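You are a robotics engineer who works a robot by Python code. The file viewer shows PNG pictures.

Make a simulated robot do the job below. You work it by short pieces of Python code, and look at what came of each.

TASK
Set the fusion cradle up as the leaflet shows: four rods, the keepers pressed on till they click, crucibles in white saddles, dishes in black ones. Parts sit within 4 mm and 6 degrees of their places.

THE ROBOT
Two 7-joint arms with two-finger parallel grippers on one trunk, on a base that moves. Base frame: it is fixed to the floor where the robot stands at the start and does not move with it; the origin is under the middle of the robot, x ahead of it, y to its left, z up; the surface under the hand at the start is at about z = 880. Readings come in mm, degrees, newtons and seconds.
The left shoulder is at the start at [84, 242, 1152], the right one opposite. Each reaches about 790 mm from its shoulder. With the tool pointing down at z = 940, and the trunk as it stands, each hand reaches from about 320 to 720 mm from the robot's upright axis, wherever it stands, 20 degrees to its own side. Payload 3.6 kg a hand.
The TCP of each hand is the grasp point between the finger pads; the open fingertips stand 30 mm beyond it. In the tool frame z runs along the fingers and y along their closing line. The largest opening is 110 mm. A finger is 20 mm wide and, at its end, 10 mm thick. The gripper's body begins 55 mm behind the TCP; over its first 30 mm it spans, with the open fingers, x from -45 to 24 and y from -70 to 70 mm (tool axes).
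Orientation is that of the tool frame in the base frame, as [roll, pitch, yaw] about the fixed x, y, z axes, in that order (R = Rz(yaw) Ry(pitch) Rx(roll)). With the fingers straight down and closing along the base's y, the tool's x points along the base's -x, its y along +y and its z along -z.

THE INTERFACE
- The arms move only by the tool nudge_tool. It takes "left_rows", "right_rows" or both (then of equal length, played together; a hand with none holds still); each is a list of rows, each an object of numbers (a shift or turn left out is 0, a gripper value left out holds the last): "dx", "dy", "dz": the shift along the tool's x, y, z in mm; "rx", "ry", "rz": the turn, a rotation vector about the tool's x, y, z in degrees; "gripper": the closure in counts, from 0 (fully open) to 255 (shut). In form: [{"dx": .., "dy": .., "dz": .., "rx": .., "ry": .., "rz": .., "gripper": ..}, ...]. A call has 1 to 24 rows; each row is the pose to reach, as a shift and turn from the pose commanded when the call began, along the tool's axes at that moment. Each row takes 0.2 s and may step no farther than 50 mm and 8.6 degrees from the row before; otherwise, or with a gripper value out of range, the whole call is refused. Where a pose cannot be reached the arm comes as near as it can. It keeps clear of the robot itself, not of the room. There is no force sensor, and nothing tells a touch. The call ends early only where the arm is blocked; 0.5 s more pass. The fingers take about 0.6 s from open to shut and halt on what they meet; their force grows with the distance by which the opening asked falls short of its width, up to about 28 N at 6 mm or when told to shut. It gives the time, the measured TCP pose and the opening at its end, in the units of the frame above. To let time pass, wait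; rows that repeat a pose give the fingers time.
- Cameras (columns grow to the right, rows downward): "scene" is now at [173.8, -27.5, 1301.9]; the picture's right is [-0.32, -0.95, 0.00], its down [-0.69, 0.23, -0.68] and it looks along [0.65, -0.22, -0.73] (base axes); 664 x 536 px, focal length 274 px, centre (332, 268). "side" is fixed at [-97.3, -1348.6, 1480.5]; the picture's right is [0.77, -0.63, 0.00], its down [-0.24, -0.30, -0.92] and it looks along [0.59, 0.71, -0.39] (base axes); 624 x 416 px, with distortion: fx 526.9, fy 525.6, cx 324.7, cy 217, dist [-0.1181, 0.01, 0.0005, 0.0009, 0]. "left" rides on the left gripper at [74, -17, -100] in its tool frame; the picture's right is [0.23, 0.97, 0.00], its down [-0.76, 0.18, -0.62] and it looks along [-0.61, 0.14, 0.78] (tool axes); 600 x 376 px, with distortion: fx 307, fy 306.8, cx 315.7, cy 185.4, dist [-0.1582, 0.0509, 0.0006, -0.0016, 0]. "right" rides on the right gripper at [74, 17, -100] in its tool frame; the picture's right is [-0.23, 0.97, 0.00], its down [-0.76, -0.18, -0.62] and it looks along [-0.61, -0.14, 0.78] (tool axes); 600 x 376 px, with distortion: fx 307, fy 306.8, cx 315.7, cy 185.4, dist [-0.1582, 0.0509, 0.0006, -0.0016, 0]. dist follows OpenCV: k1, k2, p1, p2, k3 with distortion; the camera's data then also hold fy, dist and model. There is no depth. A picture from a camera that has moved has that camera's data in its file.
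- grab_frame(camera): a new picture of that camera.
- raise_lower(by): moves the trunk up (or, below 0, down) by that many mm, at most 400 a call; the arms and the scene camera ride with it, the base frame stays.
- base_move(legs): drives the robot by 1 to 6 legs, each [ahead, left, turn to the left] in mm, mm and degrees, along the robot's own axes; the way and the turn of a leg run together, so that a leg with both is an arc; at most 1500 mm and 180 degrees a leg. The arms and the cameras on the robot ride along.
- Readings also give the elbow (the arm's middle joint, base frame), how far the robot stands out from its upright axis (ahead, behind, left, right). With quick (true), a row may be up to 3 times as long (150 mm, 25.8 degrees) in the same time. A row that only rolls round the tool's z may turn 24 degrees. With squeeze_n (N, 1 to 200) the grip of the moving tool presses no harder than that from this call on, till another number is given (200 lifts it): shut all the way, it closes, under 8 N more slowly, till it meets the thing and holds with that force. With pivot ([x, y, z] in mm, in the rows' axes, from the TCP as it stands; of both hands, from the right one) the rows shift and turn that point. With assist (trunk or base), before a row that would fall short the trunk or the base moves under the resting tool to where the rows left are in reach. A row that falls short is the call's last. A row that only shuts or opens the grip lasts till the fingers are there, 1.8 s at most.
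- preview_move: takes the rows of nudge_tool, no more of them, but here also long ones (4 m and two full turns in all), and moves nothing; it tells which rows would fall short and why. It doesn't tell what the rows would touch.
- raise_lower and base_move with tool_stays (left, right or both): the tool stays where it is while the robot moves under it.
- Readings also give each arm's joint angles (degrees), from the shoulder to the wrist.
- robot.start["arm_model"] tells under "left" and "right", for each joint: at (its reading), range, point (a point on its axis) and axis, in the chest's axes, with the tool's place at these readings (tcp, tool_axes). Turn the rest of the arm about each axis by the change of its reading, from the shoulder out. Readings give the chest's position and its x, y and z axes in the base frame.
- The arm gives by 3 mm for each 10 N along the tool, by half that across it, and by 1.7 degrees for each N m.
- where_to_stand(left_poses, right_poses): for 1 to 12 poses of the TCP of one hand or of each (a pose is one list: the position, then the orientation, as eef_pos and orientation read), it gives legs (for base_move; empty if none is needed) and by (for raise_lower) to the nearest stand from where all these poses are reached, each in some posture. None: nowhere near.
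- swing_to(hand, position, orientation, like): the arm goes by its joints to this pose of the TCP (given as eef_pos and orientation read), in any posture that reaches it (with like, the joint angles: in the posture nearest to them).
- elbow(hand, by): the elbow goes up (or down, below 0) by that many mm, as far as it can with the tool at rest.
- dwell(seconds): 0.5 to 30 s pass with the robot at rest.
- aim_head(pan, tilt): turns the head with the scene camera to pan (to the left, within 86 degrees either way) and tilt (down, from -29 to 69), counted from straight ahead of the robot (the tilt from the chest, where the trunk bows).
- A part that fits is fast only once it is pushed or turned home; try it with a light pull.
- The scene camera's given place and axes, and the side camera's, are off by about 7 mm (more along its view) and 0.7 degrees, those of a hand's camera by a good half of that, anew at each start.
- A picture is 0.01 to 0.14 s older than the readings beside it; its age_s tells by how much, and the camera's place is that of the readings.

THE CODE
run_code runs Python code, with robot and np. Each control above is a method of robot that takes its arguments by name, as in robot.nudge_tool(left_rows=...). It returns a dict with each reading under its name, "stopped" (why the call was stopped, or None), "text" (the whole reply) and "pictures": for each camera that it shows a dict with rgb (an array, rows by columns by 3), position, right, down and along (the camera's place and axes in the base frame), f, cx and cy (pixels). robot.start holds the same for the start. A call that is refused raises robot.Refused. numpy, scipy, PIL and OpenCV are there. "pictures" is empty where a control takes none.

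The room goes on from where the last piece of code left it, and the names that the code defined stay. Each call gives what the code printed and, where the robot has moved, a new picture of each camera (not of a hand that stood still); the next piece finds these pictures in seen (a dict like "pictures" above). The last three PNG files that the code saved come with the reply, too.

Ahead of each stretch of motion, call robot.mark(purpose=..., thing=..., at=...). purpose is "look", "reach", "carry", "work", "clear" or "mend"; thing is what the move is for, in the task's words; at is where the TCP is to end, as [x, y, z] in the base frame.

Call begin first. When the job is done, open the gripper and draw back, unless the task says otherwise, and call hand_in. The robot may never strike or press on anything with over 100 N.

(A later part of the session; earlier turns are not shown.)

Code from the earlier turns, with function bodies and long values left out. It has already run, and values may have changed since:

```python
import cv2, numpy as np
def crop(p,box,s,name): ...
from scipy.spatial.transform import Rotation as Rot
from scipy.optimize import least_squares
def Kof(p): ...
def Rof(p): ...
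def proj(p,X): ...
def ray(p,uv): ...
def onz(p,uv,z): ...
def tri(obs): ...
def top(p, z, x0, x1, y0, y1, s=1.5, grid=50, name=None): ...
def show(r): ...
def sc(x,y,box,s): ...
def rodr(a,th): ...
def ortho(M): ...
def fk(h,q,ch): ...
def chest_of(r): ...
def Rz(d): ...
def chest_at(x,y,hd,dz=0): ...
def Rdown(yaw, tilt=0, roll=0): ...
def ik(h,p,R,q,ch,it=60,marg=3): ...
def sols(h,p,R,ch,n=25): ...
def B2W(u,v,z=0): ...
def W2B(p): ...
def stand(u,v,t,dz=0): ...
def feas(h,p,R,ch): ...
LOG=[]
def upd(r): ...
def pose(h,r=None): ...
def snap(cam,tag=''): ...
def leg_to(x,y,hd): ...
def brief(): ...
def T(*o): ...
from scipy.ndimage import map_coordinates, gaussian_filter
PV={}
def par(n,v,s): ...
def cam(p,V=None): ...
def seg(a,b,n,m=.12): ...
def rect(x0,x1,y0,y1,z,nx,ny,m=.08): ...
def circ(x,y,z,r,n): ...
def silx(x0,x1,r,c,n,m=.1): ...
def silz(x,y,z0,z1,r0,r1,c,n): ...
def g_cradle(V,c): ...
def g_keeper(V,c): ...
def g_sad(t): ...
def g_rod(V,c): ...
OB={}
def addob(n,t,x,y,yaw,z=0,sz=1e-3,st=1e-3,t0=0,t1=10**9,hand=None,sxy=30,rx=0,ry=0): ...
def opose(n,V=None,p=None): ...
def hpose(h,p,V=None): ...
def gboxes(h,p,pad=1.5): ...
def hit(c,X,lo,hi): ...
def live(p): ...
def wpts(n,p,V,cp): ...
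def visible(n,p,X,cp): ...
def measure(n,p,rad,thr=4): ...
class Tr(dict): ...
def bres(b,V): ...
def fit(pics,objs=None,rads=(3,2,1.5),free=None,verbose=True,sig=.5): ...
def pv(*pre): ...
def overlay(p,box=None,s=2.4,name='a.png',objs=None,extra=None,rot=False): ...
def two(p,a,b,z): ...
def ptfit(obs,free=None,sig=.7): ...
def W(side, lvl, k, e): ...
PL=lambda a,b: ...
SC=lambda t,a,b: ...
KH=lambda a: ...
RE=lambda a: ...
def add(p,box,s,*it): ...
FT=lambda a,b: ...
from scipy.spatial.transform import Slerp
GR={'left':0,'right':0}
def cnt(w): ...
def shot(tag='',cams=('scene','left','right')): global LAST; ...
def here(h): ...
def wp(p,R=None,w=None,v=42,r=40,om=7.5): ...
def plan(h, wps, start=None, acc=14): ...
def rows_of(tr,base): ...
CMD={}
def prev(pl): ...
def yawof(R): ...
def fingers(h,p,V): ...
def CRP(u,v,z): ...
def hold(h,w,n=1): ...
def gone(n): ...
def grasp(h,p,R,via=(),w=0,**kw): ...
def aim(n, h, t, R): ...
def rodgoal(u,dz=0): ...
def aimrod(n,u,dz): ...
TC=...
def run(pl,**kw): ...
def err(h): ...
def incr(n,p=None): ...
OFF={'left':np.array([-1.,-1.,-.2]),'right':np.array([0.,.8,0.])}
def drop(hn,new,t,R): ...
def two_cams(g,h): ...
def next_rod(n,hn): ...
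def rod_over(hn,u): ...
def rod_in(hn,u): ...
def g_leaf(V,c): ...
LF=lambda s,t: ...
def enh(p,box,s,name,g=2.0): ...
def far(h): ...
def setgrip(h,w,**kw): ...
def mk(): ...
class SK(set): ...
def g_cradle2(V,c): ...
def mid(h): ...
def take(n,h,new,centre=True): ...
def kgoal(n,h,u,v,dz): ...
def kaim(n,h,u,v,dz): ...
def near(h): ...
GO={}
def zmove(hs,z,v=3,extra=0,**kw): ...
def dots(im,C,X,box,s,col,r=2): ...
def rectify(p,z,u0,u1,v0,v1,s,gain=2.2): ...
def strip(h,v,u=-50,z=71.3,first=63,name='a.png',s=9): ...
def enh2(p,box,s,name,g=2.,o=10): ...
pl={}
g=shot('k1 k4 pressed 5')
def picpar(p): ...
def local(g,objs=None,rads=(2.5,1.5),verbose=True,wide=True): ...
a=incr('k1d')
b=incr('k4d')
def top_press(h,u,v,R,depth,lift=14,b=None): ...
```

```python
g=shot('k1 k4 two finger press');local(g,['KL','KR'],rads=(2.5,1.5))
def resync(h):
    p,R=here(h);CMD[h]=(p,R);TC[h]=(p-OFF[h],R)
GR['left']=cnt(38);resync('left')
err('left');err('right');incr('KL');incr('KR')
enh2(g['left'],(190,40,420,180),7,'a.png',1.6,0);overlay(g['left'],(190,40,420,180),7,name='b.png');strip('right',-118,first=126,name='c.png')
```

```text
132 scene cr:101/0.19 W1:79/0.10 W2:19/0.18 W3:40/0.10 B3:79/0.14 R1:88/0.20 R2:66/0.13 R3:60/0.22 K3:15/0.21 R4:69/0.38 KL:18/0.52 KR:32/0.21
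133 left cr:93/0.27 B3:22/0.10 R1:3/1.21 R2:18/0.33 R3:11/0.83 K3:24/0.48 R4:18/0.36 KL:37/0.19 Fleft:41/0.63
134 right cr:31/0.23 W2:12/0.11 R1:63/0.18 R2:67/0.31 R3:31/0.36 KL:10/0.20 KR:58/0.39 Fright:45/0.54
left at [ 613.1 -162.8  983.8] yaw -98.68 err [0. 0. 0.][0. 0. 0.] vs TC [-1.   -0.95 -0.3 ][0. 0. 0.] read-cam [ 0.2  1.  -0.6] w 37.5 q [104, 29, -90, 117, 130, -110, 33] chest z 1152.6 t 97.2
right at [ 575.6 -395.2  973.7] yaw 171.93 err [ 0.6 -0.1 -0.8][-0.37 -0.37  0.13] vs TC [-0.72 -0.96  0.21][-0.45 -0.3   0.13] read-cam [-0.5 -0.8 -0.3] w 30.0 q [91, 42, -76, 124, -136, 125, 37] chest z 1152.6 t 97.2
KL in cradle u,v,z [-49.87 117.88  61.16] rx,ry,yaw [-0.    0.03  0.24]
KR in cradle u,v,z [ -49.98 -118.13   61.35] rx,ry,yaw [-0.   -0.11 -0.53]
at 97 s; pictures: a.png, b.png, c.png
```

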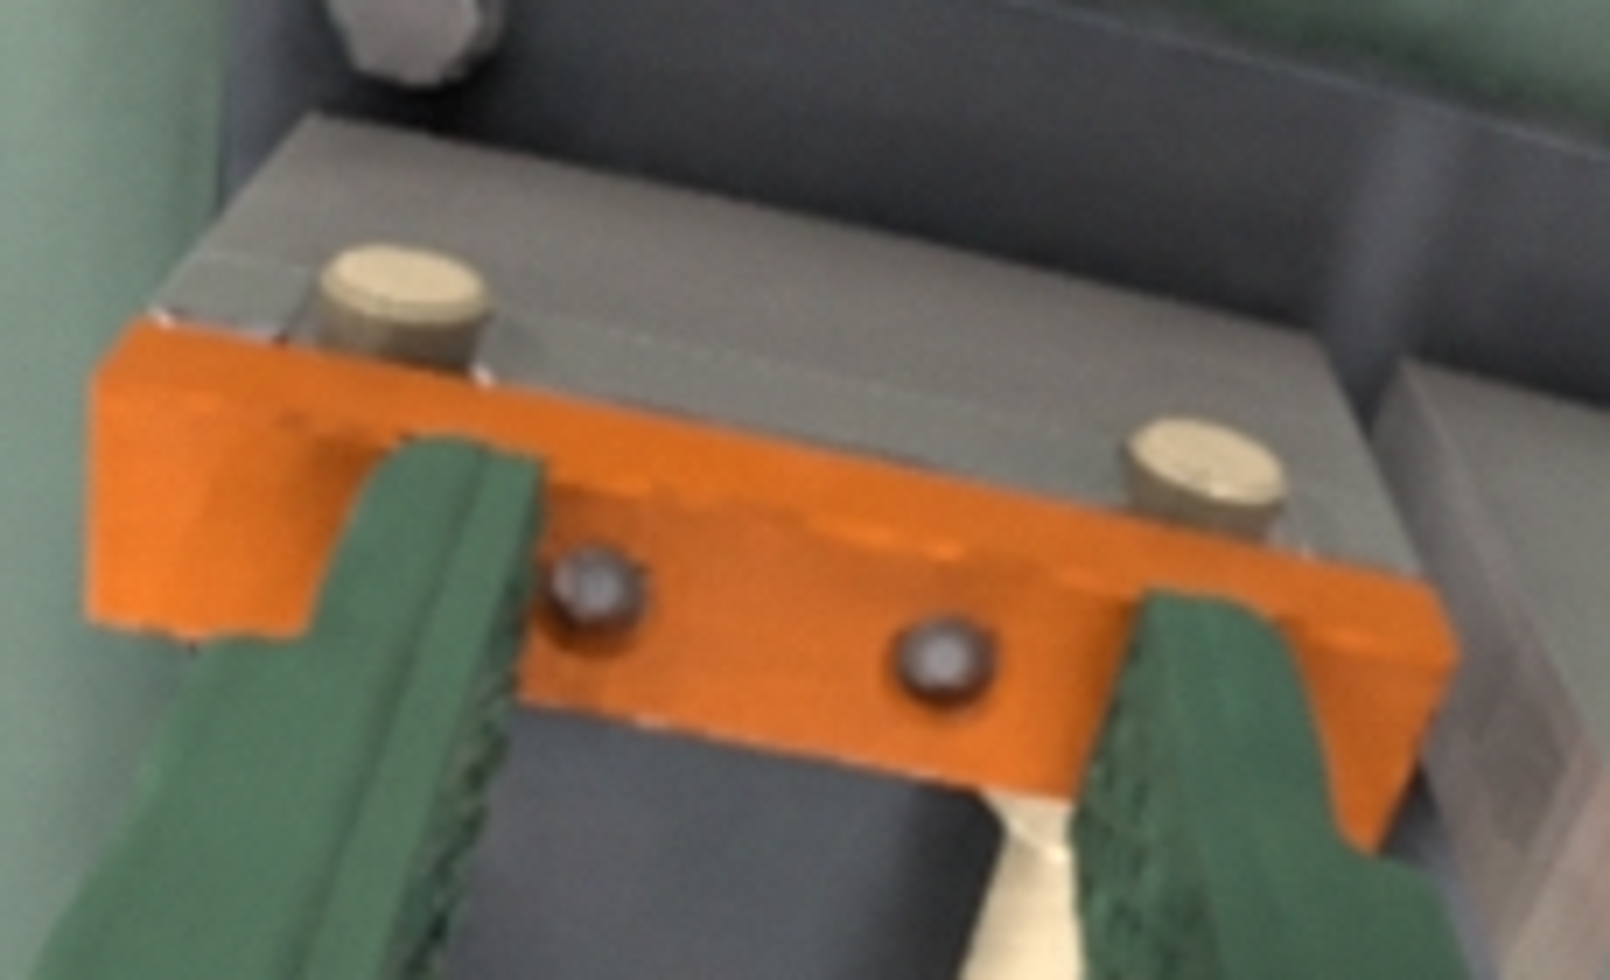

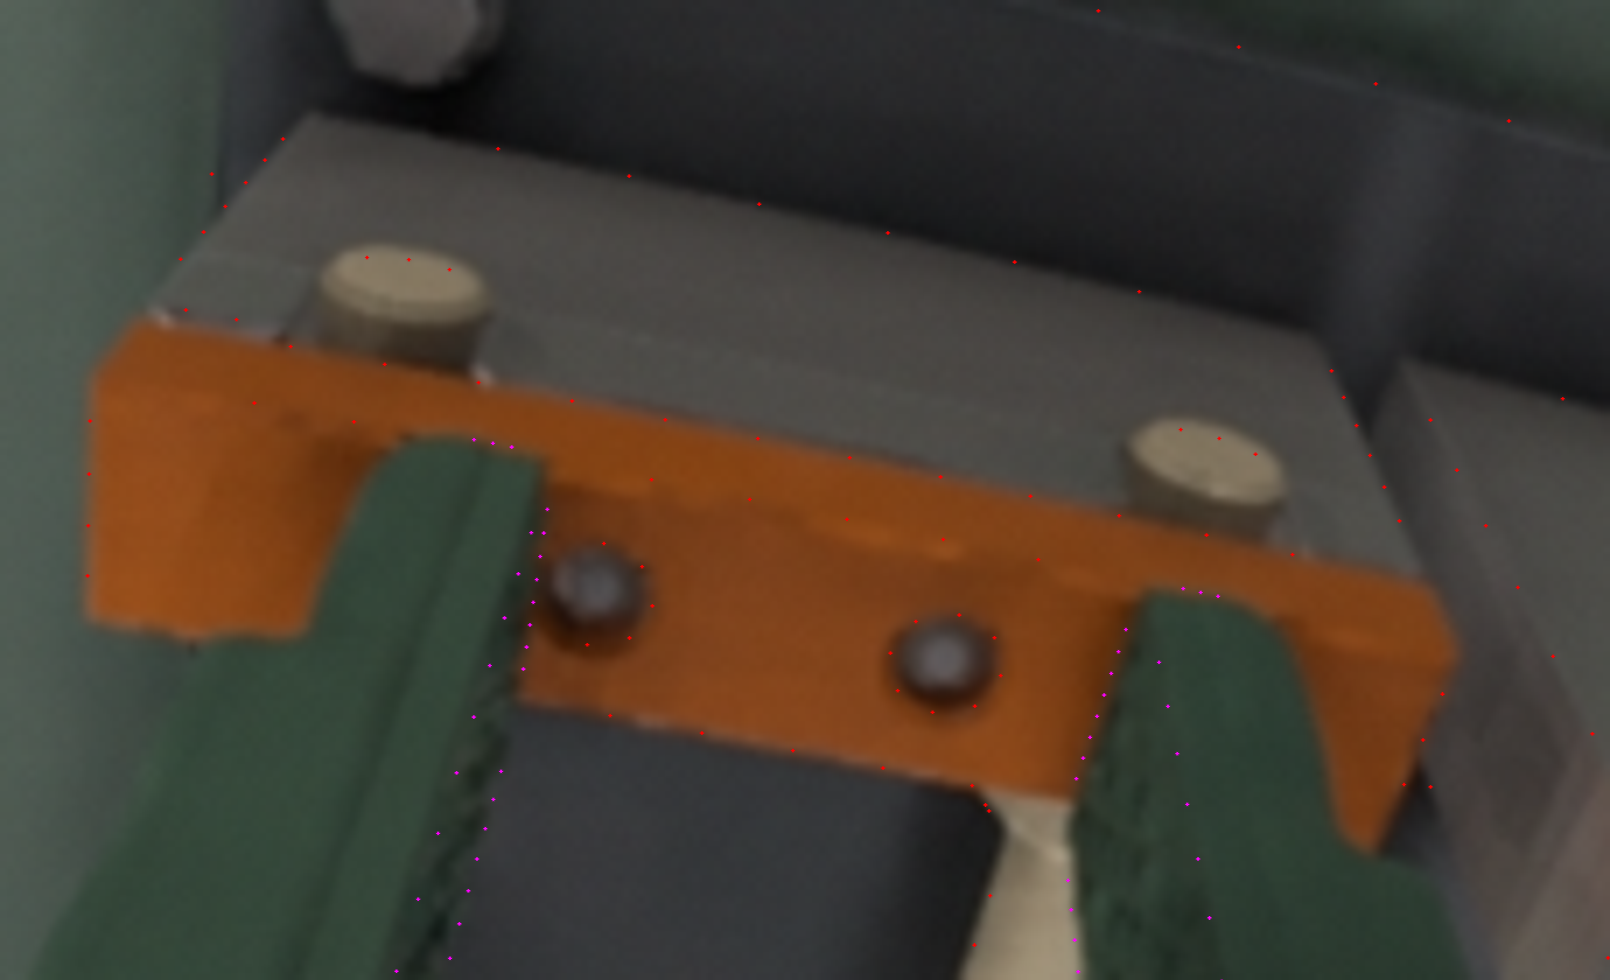

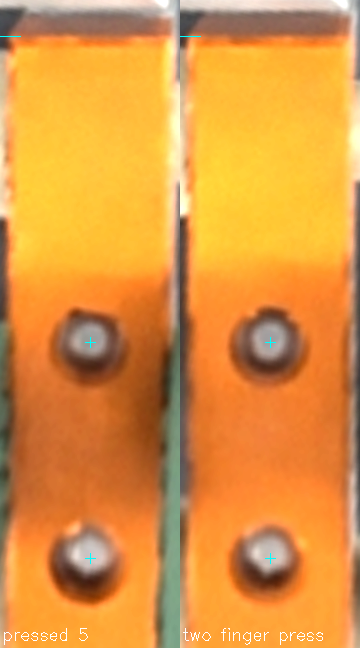

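```python
def pull_test(h,n,dz=3,sq=1,show=True):
    b=CMD[h];R=b[1];gp=b[0].copy()
    robot.mark(purpose='work',thing='keeper',at=(gp+[0,0,dz]).tolist())
    run({h:([(gp,R,255)],b)},squeeze_n=sq)
    g0=shot('grip');local(two_cams(g0,h),[n],rads=(2,1.5),verbose=False);err(h);incr(n)
    run({h:([(gp+[0,0,dz*.35],R,255),(gp+[0,0,dz*.7],R,255),(gp+[0,0,dz],R,255)],CMD[h])})
    g=shot('pull');local(two_cams(g,h),[],rads=(2,1.5),verbose=False);err(h)
    return g0,g
n0=len(LOG);pull_test('right','KR');strip('right',-118,first=n0-3,name='a.png')
```

```text
right at [ 574.6 -395.   973.4] yaw 171.92 err [-0.41  0.08 -1.02][-0.3  -0.29  0.13] vs TC [-1.73 -0.78 -0.01][-0.38 -0.22  0.13] read-cam [ 0.3 -1.1 -0.9] w 17.6 q [90, 42, -76, 124, -136, 125, 37] chest z 1153.1 t 98.8
KR in cradle u,v,z [ -50.05 -118.06   61.36] rx,ry,yaw [ 0.   -0.04 -0.28]
right at [ 574.7 -395.2  975.9] yaw 171.97 err [-0.34 -0.16 -1.54][-0.3  -0.29  0.17] vs TC [-1.66 -1.02 -0.53][-0.39 -0.22  0.17] read-cam [ 0.8  0.5 -0.6] w 17.6 q [91, 42, -76, 124, -136, 125, 37] chest z 1153.1 t 99.7
at 100 s; pictures: scene, right, side, a.png
```

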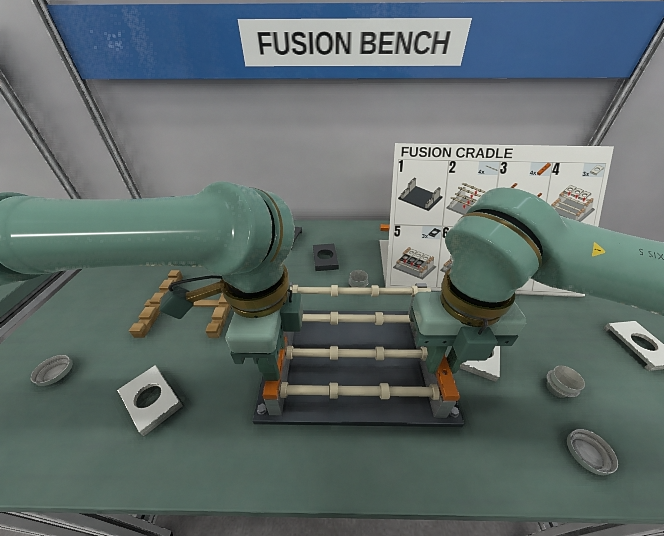

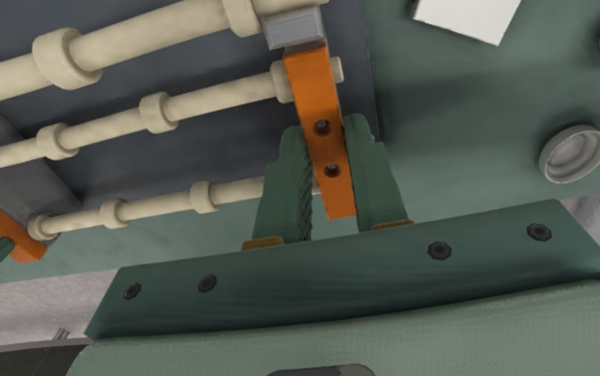

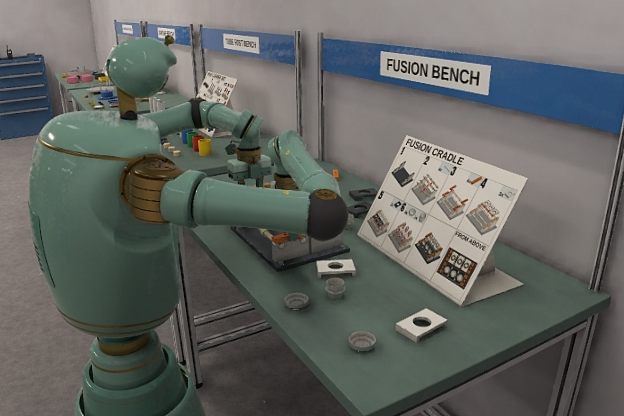

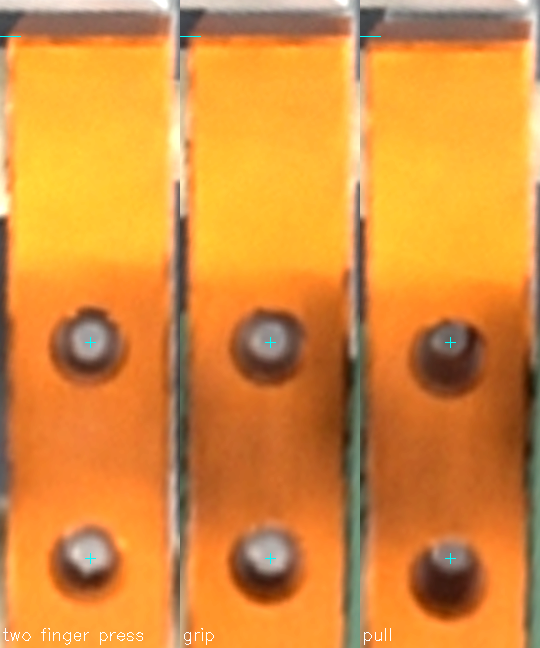

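```python
def holemeas(p,u=-50,v=118,z=71.3):
    # shift of the two holes against the seat, from the rectified picture (orange ends where the hole begins)
    s=9;im=rectify(p,z,u-22,u+22,v-8,v+8,s,1.).astype(float);sat=(im[...,0]-im[...,2])/(im.sum(-1)+1e-6);sat=gaussian_filter(sat,1.5);out=[]
    for a in(12,-12):
        c=np.array([(22-a)*s,8*s],float)
        for it in range(3):
            pts=[]
            for t in np.linspace(0,2*np.pi,32,endpoint=False):
                d=np.array([np.cos(t),np.sin(t)]);rr=np.arange(2.2*s,5.6*s,.5);Q=c+rr[:,None]*d
                pr=map_coordinates(gaussian_filter(im[...,0]-im[...,2],1.5),[Q[:,0],Q[:,1]],order=1);j=np.argmax(np.gradient(gaussian_filter(pr,3)));pts.append(Q[j])
            pts=np.array(pts);r=least_squares(lambda x:np.linalg.norm(pts-x[:2],axis=1)-x[2],[*c,3.7*s],loss='soft_l1');c=r.x[:2]
        out.append([22-c[0]/s-a,8-c[1]/s,r.x[2]/s])
    return np.round(out,2).tolist()
for p in LOG[126:]:
    if p['cam']=='right' and 'clear' not in p['tag']: print(p['id'],p['tag'],holemeas(p,v=-118))
h='left';b=far(h);Rk=Rdown(PV['cr:a']-180);c=CRP(-50,118,61.3+34.5);top_=np.r_[c[:2],b[0][2]+8]
robot.mark(purpose='work',thing='left near keeper',at=c.tolist())
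run({h:plan(h,[wp(b[0]+[0,0,8],r=0,v=8),wp(top_,Rk,26,r=0,om=8.2),wp(c,v=8)],start=b)})
run({h:([(c,Rk,255)],CMD[h])},squeeze_n=1)
n0=len(LOG);g=shot('grip');local(two_cams(g,h),[],rads=(2,1.5),verbose=False);err(h);m0=holemeas(g[h]);print(m0)
for dz in(.7,1.4,2.1):
    run({h:([(c+[0,0,dz],Rk,255)],CMD[h])});g=shot('pull %.1f'%dz);local(two_cams(g,h),[],rads=(2,1.5),verbose=False);err(h);m=holemeas(g[h]);print(m)
    if m0[1][0]-m[1][0]>.7: break
strip('left',118,first=n0,name='a.png')
```

```text
131 k1 k4 pressed 5 [[-0.07, 0.02, 3.71], [-0.76, 0.49, 3.97]]
134 k1 k4 two finger press [[-0.19, 0.28, 3.82], [-0.26, 0.39, 3.66]]
137 grip [[-0.5, 0.13, 4.0], [-0.53, 0.33, 3.89]]
140 pull [[-1.75, 0.08, 4.04], [-2.45, 0.2, 4.08]]
left at [ 609.  -161.1  975.5] yaw 171.13 err [-0.63  0.64 -0.63][-0.43  0.23 -0.18] vs TC [-1.63 -0.31 -0.93][-0.43  0.23 -0.18] read-cam [0.9 0.2 0.6] w 18.7 q [88, 28, -73, 118, 133, -132, -45] chest z 1154.4 t 108.7
[[0.08, -0.16, 3.84], [-0.4, 0.48, 3.86]]
left at [ 608.9 -161.   975.7] yaw 171.16 err [-0.78  0.73 -1.15][-0.43  0.18 -0.15] vs TC [-1.78 -0.22 -1.45][-0.43  0.18 -0.15] read-cam [1.  0.2 0.6] w 19.0 q [88, 28, -73, 118, 133, -132, -45] chest z 1154.3 t 112.3
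[[0.09, -0.08, 3.76], [-0.31, 0.33, 3.97]]
left at [ 608.4 -161.6  976.2] yaw 171.14 err [-1.2   0.19 -1.37][-0.34  0.22 -0.17] vs TC [-2.2  -0.76 -1.67][-0.34  0.22 -0.17] read-cam [1.1 0.6 0.4] w 18.3 q [88, 28, -73, 118, 133, -132, -44] chest z 1154.4 t 116.2
[[0.31, -0.24, 3.75], [-0.51, 0.13, 3.88]]
left at [ 608.4 -161.3  976.2] yaw 171.09 err [-1.28  0.43 -2.03][-0.53 -0.09 -0.22] vs TC [-2.28 -0.52 -2.33][-0.53 -0.09 -0.22] read-cam [ 1.4 -0.6  0. ] w 17.7 q [88, 28, -73, 118, 133, -131, -44] chest z 1154.4 t 117.2
[[0.32, -0.14, 3.77], [-0.53, 0.38, 3.85]]
at 117 s; pictures: scene, left, side, a.png
```

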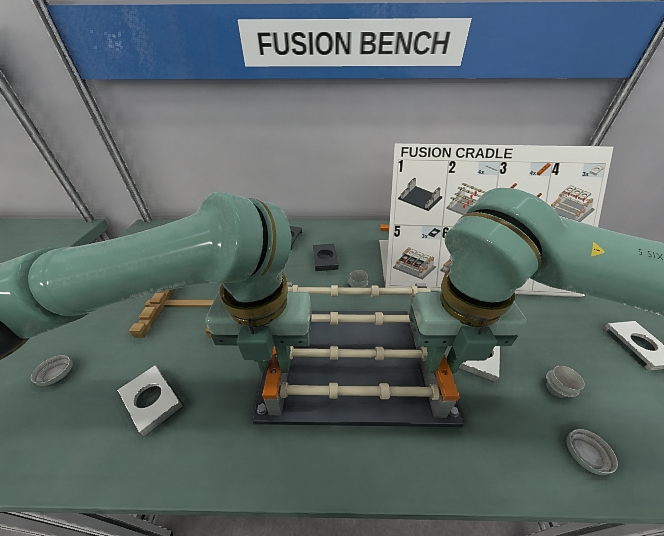

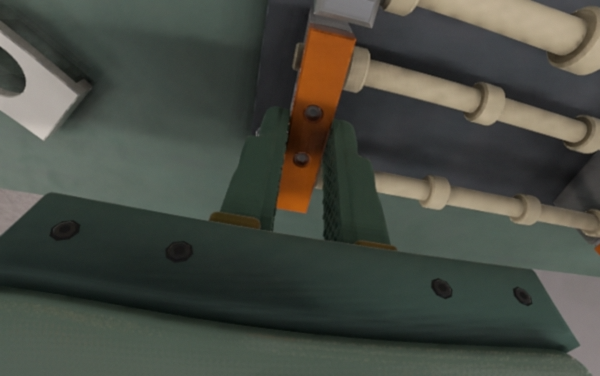

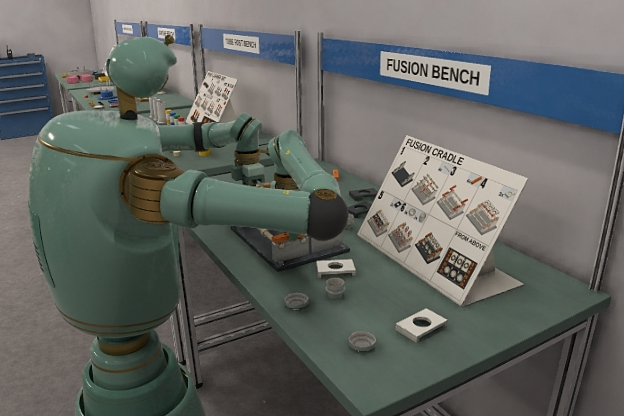

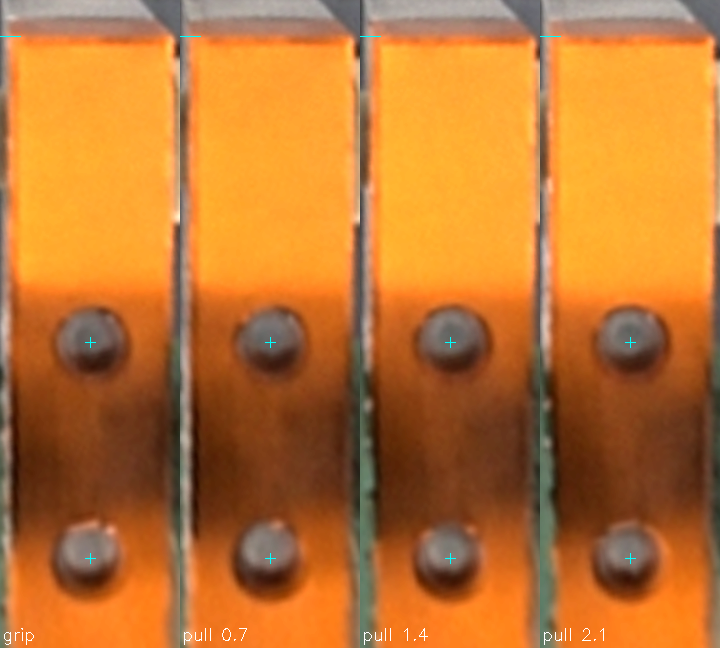

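```python
brief()
```

```text
left [609.8, -161.9, 976.2] [179.5, -0.2, -8.7] w 17.7 q [87.6, 27.9, -73.2, 118.5, 132.8, -131.4, -44.4] el [610.0, 121.2, 1097.4]
right [575.5, -394.9, 975.1] [179.8, 0.0, -8.1] w 17.6 q [90.8, 41.7, -76.1, 123.7, -135.7, 125.0, 37.0] el [462.3, -657.8, 1119.1]
t 117.2 base [196.6, -185.3, -8.2] chest [259.5, -194.9, 1154.4]
at 117 s; pictures: none, as the robot has not moved
```

```python
robot.mark(purpose='mend',thing='keeper',at=(CMD['right'][0]+[0,0,55]).tolist())
bl=CMD['left'];br=CMD['right']
run({'left':([(bl[0],bl[1],cnt(40))],bl),'right':([(br[0],br[1],255)],br)},squeeze_n=200)
g=shot('kr firm');local(two_cams(g,'right'),['KR'],rads=(2,1.5),verbose=False);incr('KR');err('right')
pl={'left':plan('left',[wp(bl[0]+[0,0,30],v=25),wp(bl[0]+[-10,20,110])],start=CMD['left']),'right':plan('right',[wp(br[0]+[0,0,50],v=20)],start=CMD['right'])}
take('KR','right','hKR2')
run(pl);gone('KR')
g=shot('kr clear');local(two_cams(g,'right'),['hKR2'],rads=(3,2,1.5));print(pv('hKR2'));err('right');err('left')
overlay(g['right'],name='a.png',s=2)
local(two_cams(g,'left'),['KL'],rads=(2,1.5));incr('KL')
overlay(g['left'],name='b.png',s=2)
```

```text
KR in cradle u,v,z [ -49.94 -118.11   63.58] rx,ry,yaw [ 0.    0.3  -0.52]
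right at [ 575.2 -394.8  976.4] yaw 171.98 err [ 0.12  0.26 -1.07][-0.31 -0.21  0.19] vs TC [-1.2  -0.59 -0.07][-0.39 -0.14  0.19] read-cam [ 0.7  0.4 -0.8] w 17.0 q [91, 42, -76, 124, -136, 125, 37] chest z 1154.4 t 117.8
156 scene cr:267/0.21 W1:79/0.09 W2:40/0.09 W3:59/0.10 B2:53/0.16 B3:79/0.17 R1:94/0.19 R2:91/0.16 R3:93/0.21 K3:15/0.12 R4:93/0.36 KL:57/0.18 hKR2:27/0.17
158 right cr:56/0.31 W2:10/0.09 R1:68/0.15 R2:81/0.16 R3:45/0.22 KL:51/0.28 hKR2:33/0.36 Fright:25/0.40
hKR2 :x=1.06~0.18 :y=-0.27~0.12 :z=-32.48~0.27 :a=179.67~0.17 :rx=0.29~0.72 :ry=0.60~0.43
None
right at [ 574.1 -394.8 1027.2] yaw 171.97 err [-0.96  0.28 -0.24][-0.39 -0.21  0.17] vs TC [-2.22 -0.5   0.77][-0.47 -0.14  0.17] read-cam [ 0.3  0.4 -0.5] w 17.0 q [98, 41, -74, 122, -131, 130, 35] chest z 1153.1 t 119.5
left at [ 599.6 -140.1 1086.7] yaw 171.18 err [-0.    1.72 -1.53][-0.51 -0.03 -0.13] vs TC [-1.    0.77 -1.83][-0.51 -0.03 -0.13] read-cam [ 0.6  0.4 -0.3] w 39.6 q [107, 31, -73, 118, 154, -133, -42] chest z 1153.1 t 119.5
156 scene cr:275/0.22 W1:79/0.10 W2:40/0.09 W3:59/0.10 B2:53/0.16 B3:79/0.17 R1:94/0.19 R2:91/0.16 R3:92/0.21 K3:15/0.12 R4:93/0.36 KL:57/0.20 hKR2:27/0.17
157 left cr:66/0.18 W1:47/0.19 R1:93/0.21 R2:84/0.21 R3:21/0.41 KL:54/0.37 hKR2:7/0.30 Fleft:41/0.29
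KL in cradle u,v,z [-49.78 117.83  61.45] rx,ry,yaw [ 0.   -0.05 -0.01]
at 120 s; pictures: scene, right, left, side, a.png, b.png
```

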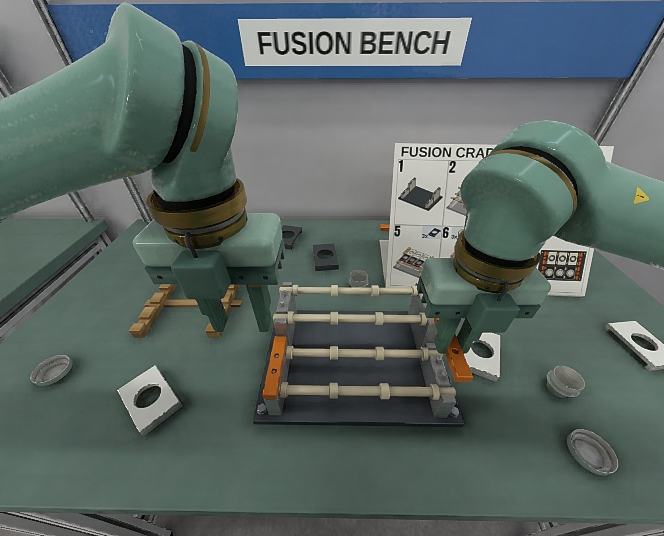

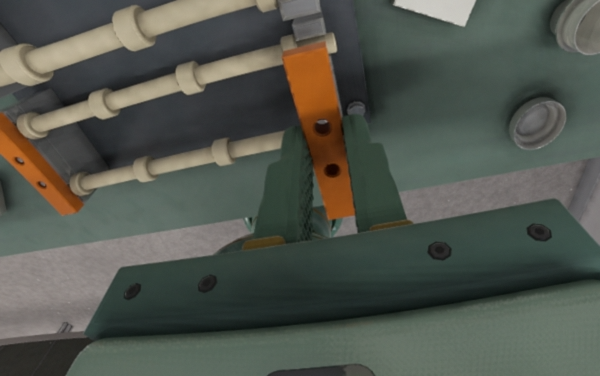

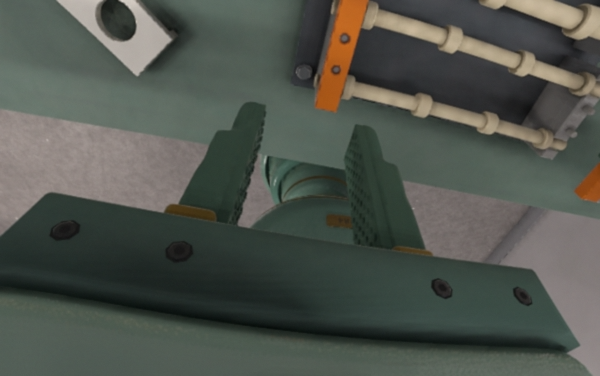

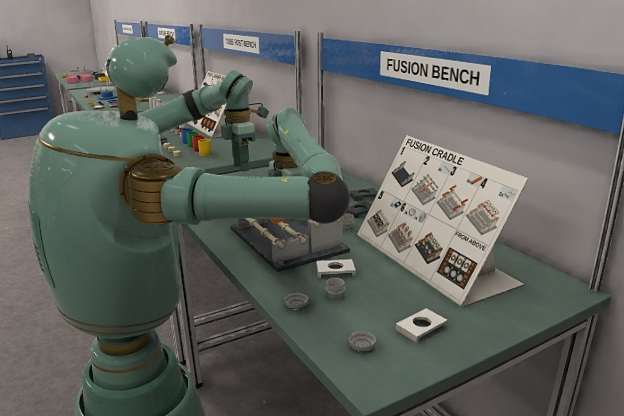

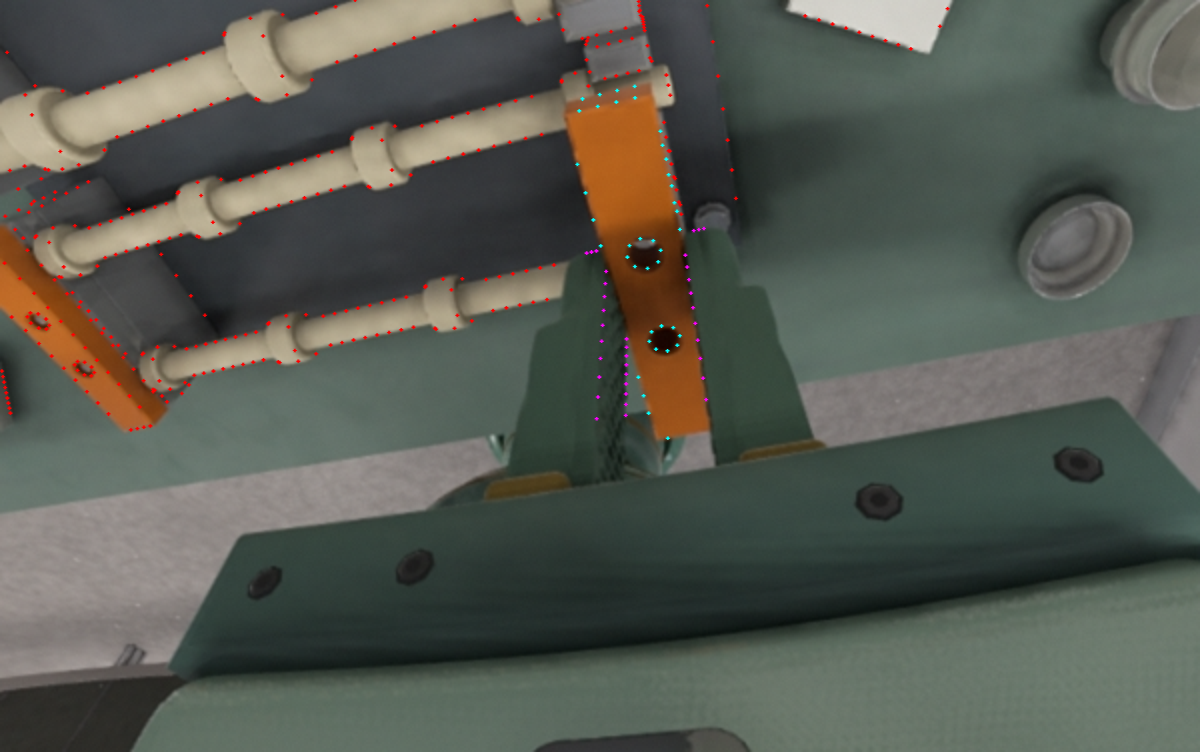

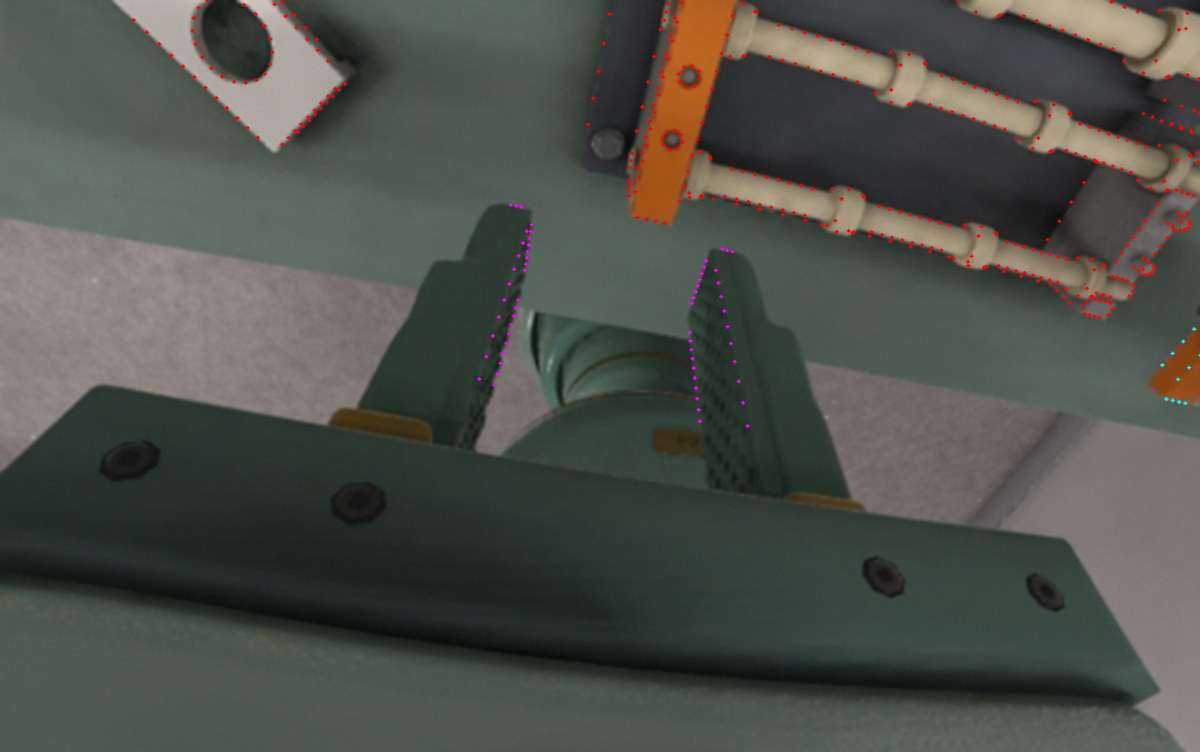

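```python
t,R=kaim('hKR2','right',-50,-118,2.3);print(t.round(2),yawof(R),br[0])
robot.mark(purpose='mend',thing='keeper',at=t.tolist())
b=CMD['right'];Rn=Rot.from_rotvec([0,0,np.radians(-.3)]).as_matrix()@b[1]
pl={'right':plan('right',[wp(br[0]+[0,0,9.5],Rn,v=20)],start=b)}
run(pl)
g=shot('kr above');local(two_cams(g,'right'),['hKR2'],rads=(2,1.5),verbose=False);incr('hKR2',g['right']);err('right');print(holemeas(g['right'],-50,-118,83))
overlay(g['right'],box=(230,20,430,240),name='a.png',s=4)
```

```text
[ 574.7  -395.27  974.11] 171.6480122825241 [ 575.03883464 -395.06393506  977.45388251]
hKR2 in cradle u,v,z [ -49.75 -117.51   72.7 ] rx,ry,yaw [0.28 0.12 0.24]
right at [ 575.1 -394.6  985.1] yaw 171.93 err [ 0.04  0.45 -1.9 ][-0.35 -0.26  0.43] vs TC [-1.27 -0.39 -0.89][-0.44 -0.19  0.43] read-cam [ 1.5 -1.7 -0.4] w 17.0 q [92, 42, -76, 123, -134, 126, 37] chest z 1153.1 t 120.9
[[-0.08, 0.48, 3.97], [-0.46, 0.6, 3.99]]
at 121 s; pictures: scene, right, side, a.png
```

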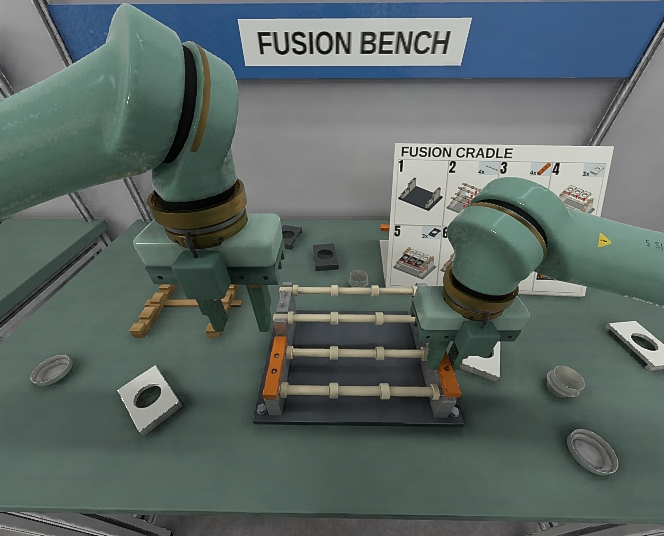

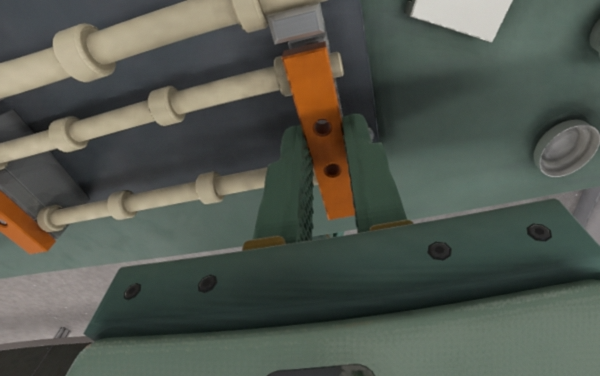

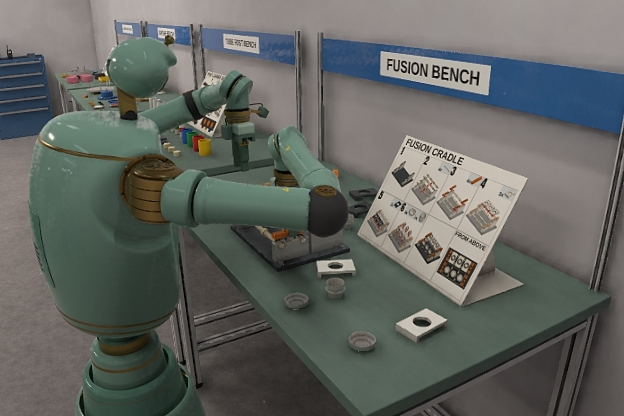

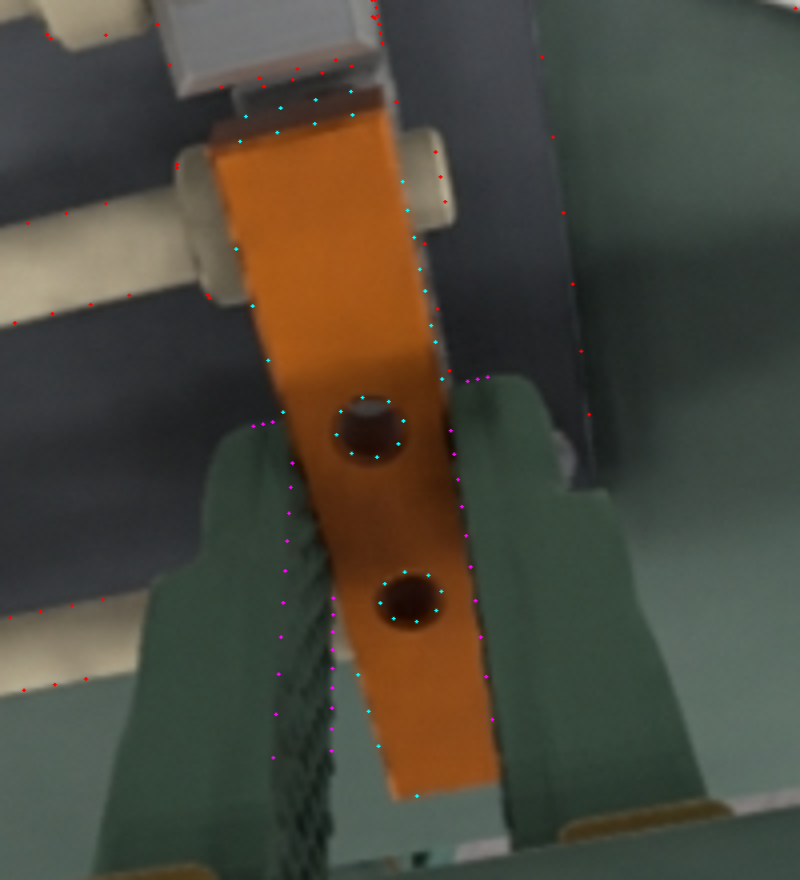

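```python
b=CMD['right'];d=Rz(PV['cr:a'])@np.array([-.05,-.55,0])
tr=[(b[0]+d+[0,0,-z],b[1],255) for z in (0.5,3,6,9,11.6)]
run({'right':(tr,b)})
g=shot('kr seated');local(two_cams(g,'right'),['hKR2'],rads=(2,1.5),verbose=False);incr('hKR2',g['right']);err('right');print(holemeas(g['right'],-50,-118,71.8))
overlay(g['right'],box=(230,20,430,240),name='a.png',s=4,objs=[])
```

```text
hKR2 in cradle u,v,z [ -49.65 -118.39   62.78] rx,ry,yaw [-0.07  0.34 -0.34]
right at [ 575.3 -395.4  975.3] yaw 171.52 err [ 0.35  0.21 -0.05][-0.28 -0.14  0.02] vs TC [-0.97 -0.65  0.96][-0.36 -0.07  0.02] read-cam [ 0.2 -0.4 -0.1] w 17.0 q [91, 42, -76, 124, -135, 124, 38] chest z 1153.1 t 122.1
[[-0.65, -0.11, 3.96], [-1.1, 0.13, 4.01]]
at 122 s; pictures: scene, right, side, a.png
```

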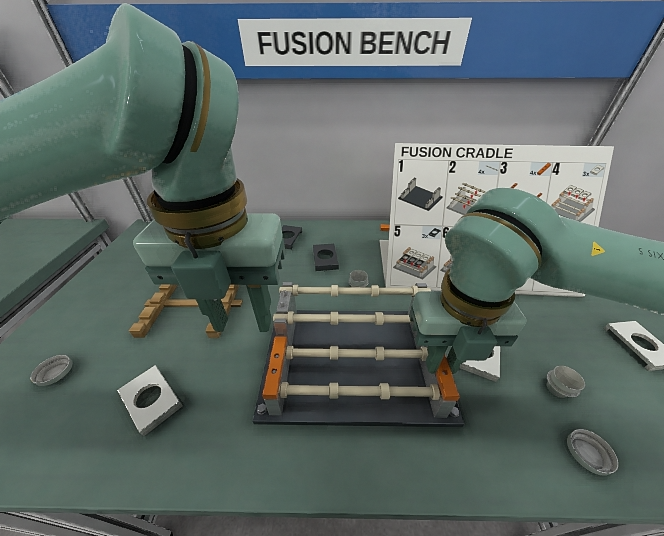

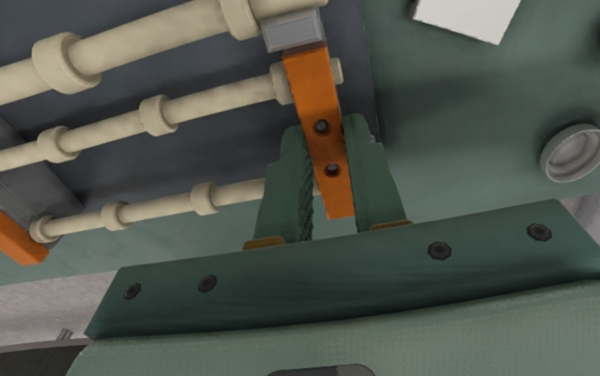

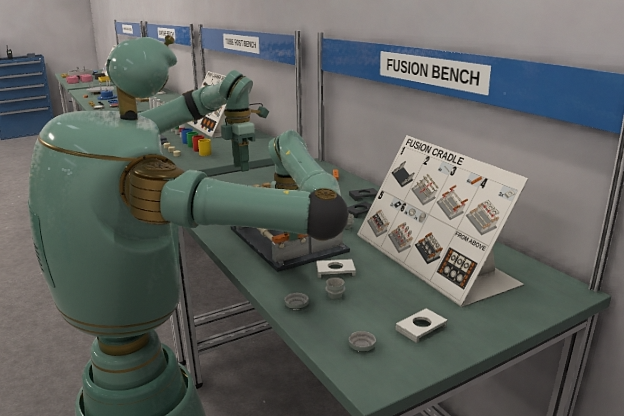

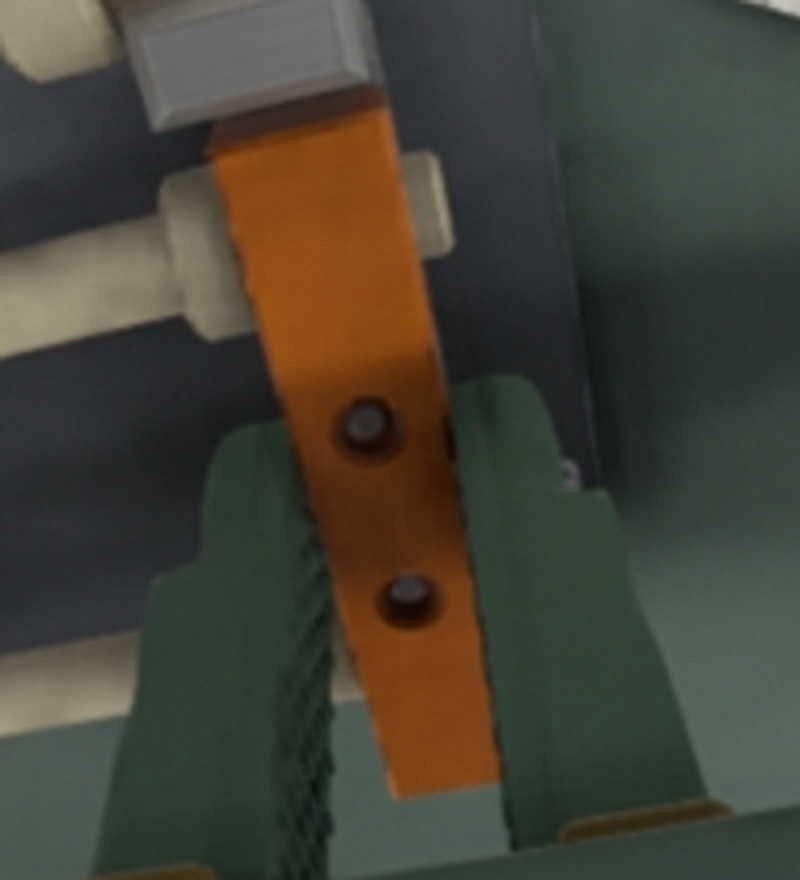

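```python
b=CMD['right']
run({'right':([(b[0]+[0,0,-2.8],b[1],255)],b)})
b=CMD['right'];GRIPR=(b[0].copy(),b[1].copy())
run({'right':([(b[0],b[1],cnt(38))],b)})
drop('hKR2','KR2',CRP(-50,-118,61.3),Rz(PV['cr:a']))
Rp=Rdown(PV['cr:a']-90)
c=top_press('right',-50,-118,Rp,17.5,b=(CMD['right'][0],CMD['right'][1]))
g=shot('kr pressed');local(two_cams(g,'right'),['KR2'],rads=(2,1.5),verbose=False);incr('KR2',g['right']);err('right');print(c)
overlay(g['right'],name='a.png',s=2)
```

```text
KR2 in cradle u,v,z [ -49.95 -118.01   61.24] rx,ry,yaw [-0.04  0.21 -0.22]
right at [ 575.1 -395.4  984. ] yaw -98.53 err [ 1.14 -0.33 18.19][ 0.04 -0.18  0.16] vs TC [-0.19 -1.2  19.2 ][-0.04 -0.11  0.16] read-cam [ 1.5  0.4 -0.1] w 37.8 q [102, 43, -88, 123, -124, 112, -46] chest z 1152.7 t 127.8
[ 574.0004823  -395.06179425  983.32779048]
at 128 s; pictures: scene, right, side, a.png
```

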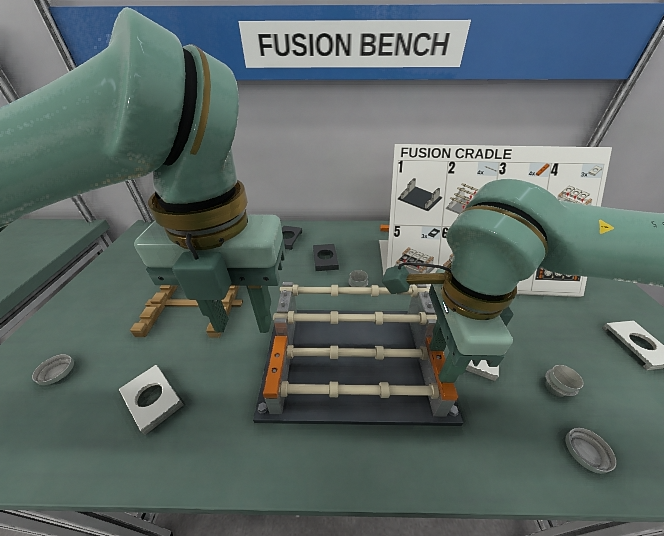

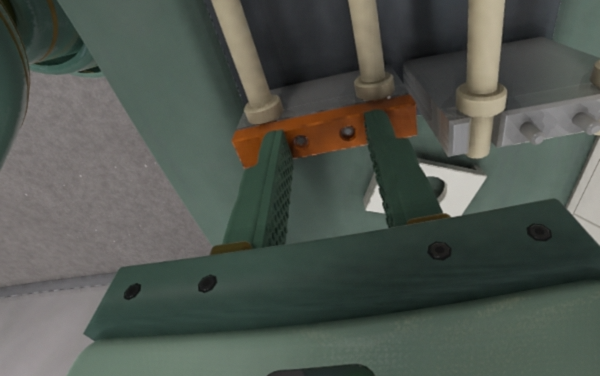

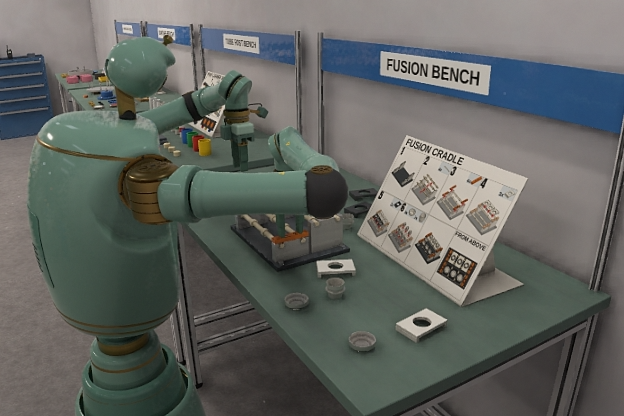

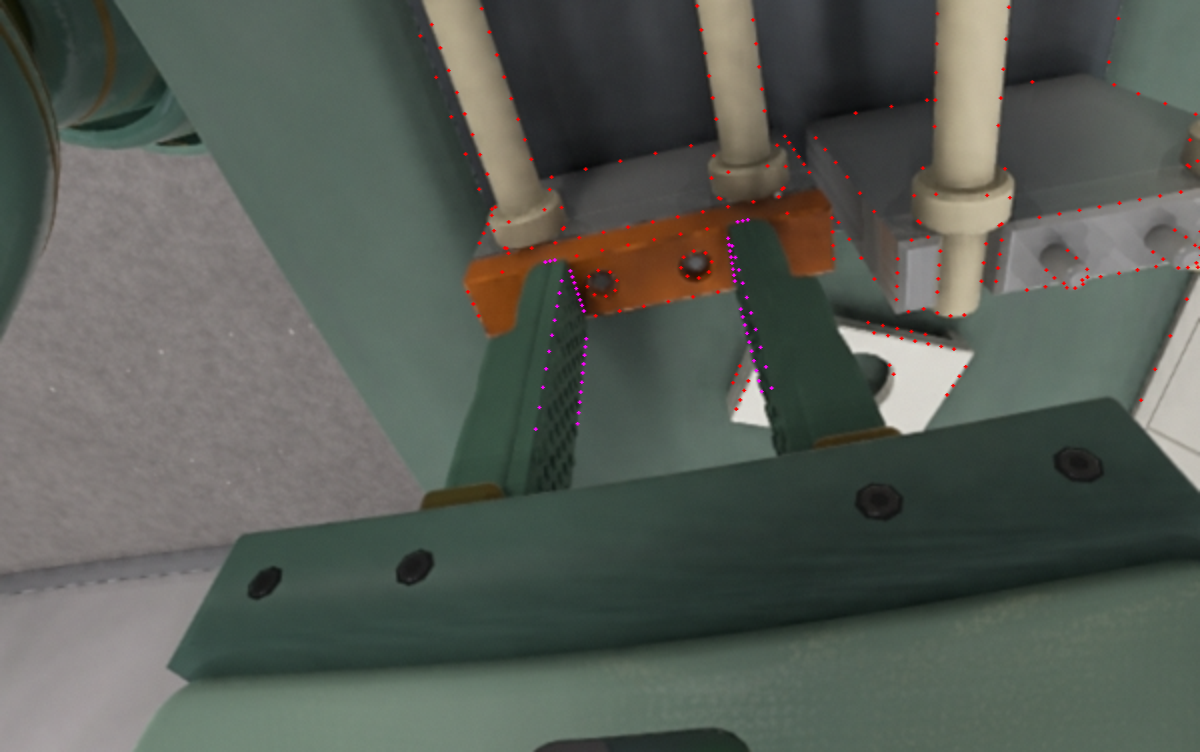

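```python
def regrip(h,c,gp,R,lift=13):
    b=CMD[h];z=lambda d:c+[0,0,d];sl=Slerp([0,1],Rot.from_matrix([b[1],R]))
    tr=[(z(-8),b[1],GR[h]),(z(4),b[1],GR[h]),(z(lift),b[1],GR[h])]
    tr+=[(z(lift),sl(s).as_matrix(),cnt(38-6*s)) for s in np.array([1,3,5,7,9,11,13,15,17,19,21,22])/22]
    tr+=[(gp+[0,0,d],R,cnt(32)) for d in(15,7,2,0)]
    run({h:(tr,b)})
gp=GRIPR[0]+[0,0,2.6]
robot.mark(purpose='work',thing='keeper',at=gp.tolist())
regrip('right',c,gp,GRIPR[1])
g=shot('kr pre');local(two_cams(g,'right'),['KR2'],rads=(2,1.5),verbose=False);incr('KR2',g['right']);err('right')
print(np.round(Rz(-PV['cr:a'])@(here('right')[0]-CRP(-50,-118,61.3)),2))
```

```text
KR2 in cradle u,v,z [ -50.01 -117.87   61.38] rx,ry,yaw [ 0.6  -0.13 -0.41]
right at [ 574.7 -395.6  974. ] yaw 171.62 err [-0.16  0.02 -1.14][-0.29 -0.38  0.12] vs TC [-1.48 -0.84 -0.13][-0.37 -0.31  0.12] read-cam [ 0.2 -1.2  0.2] w 32.7 q [91, 42, -77, 124, -135, 124, 38] chest z 1153.6 t 132.0
[ 0.81 -0.4  32.39]
at 132 s; pictures: scene, right, side
```

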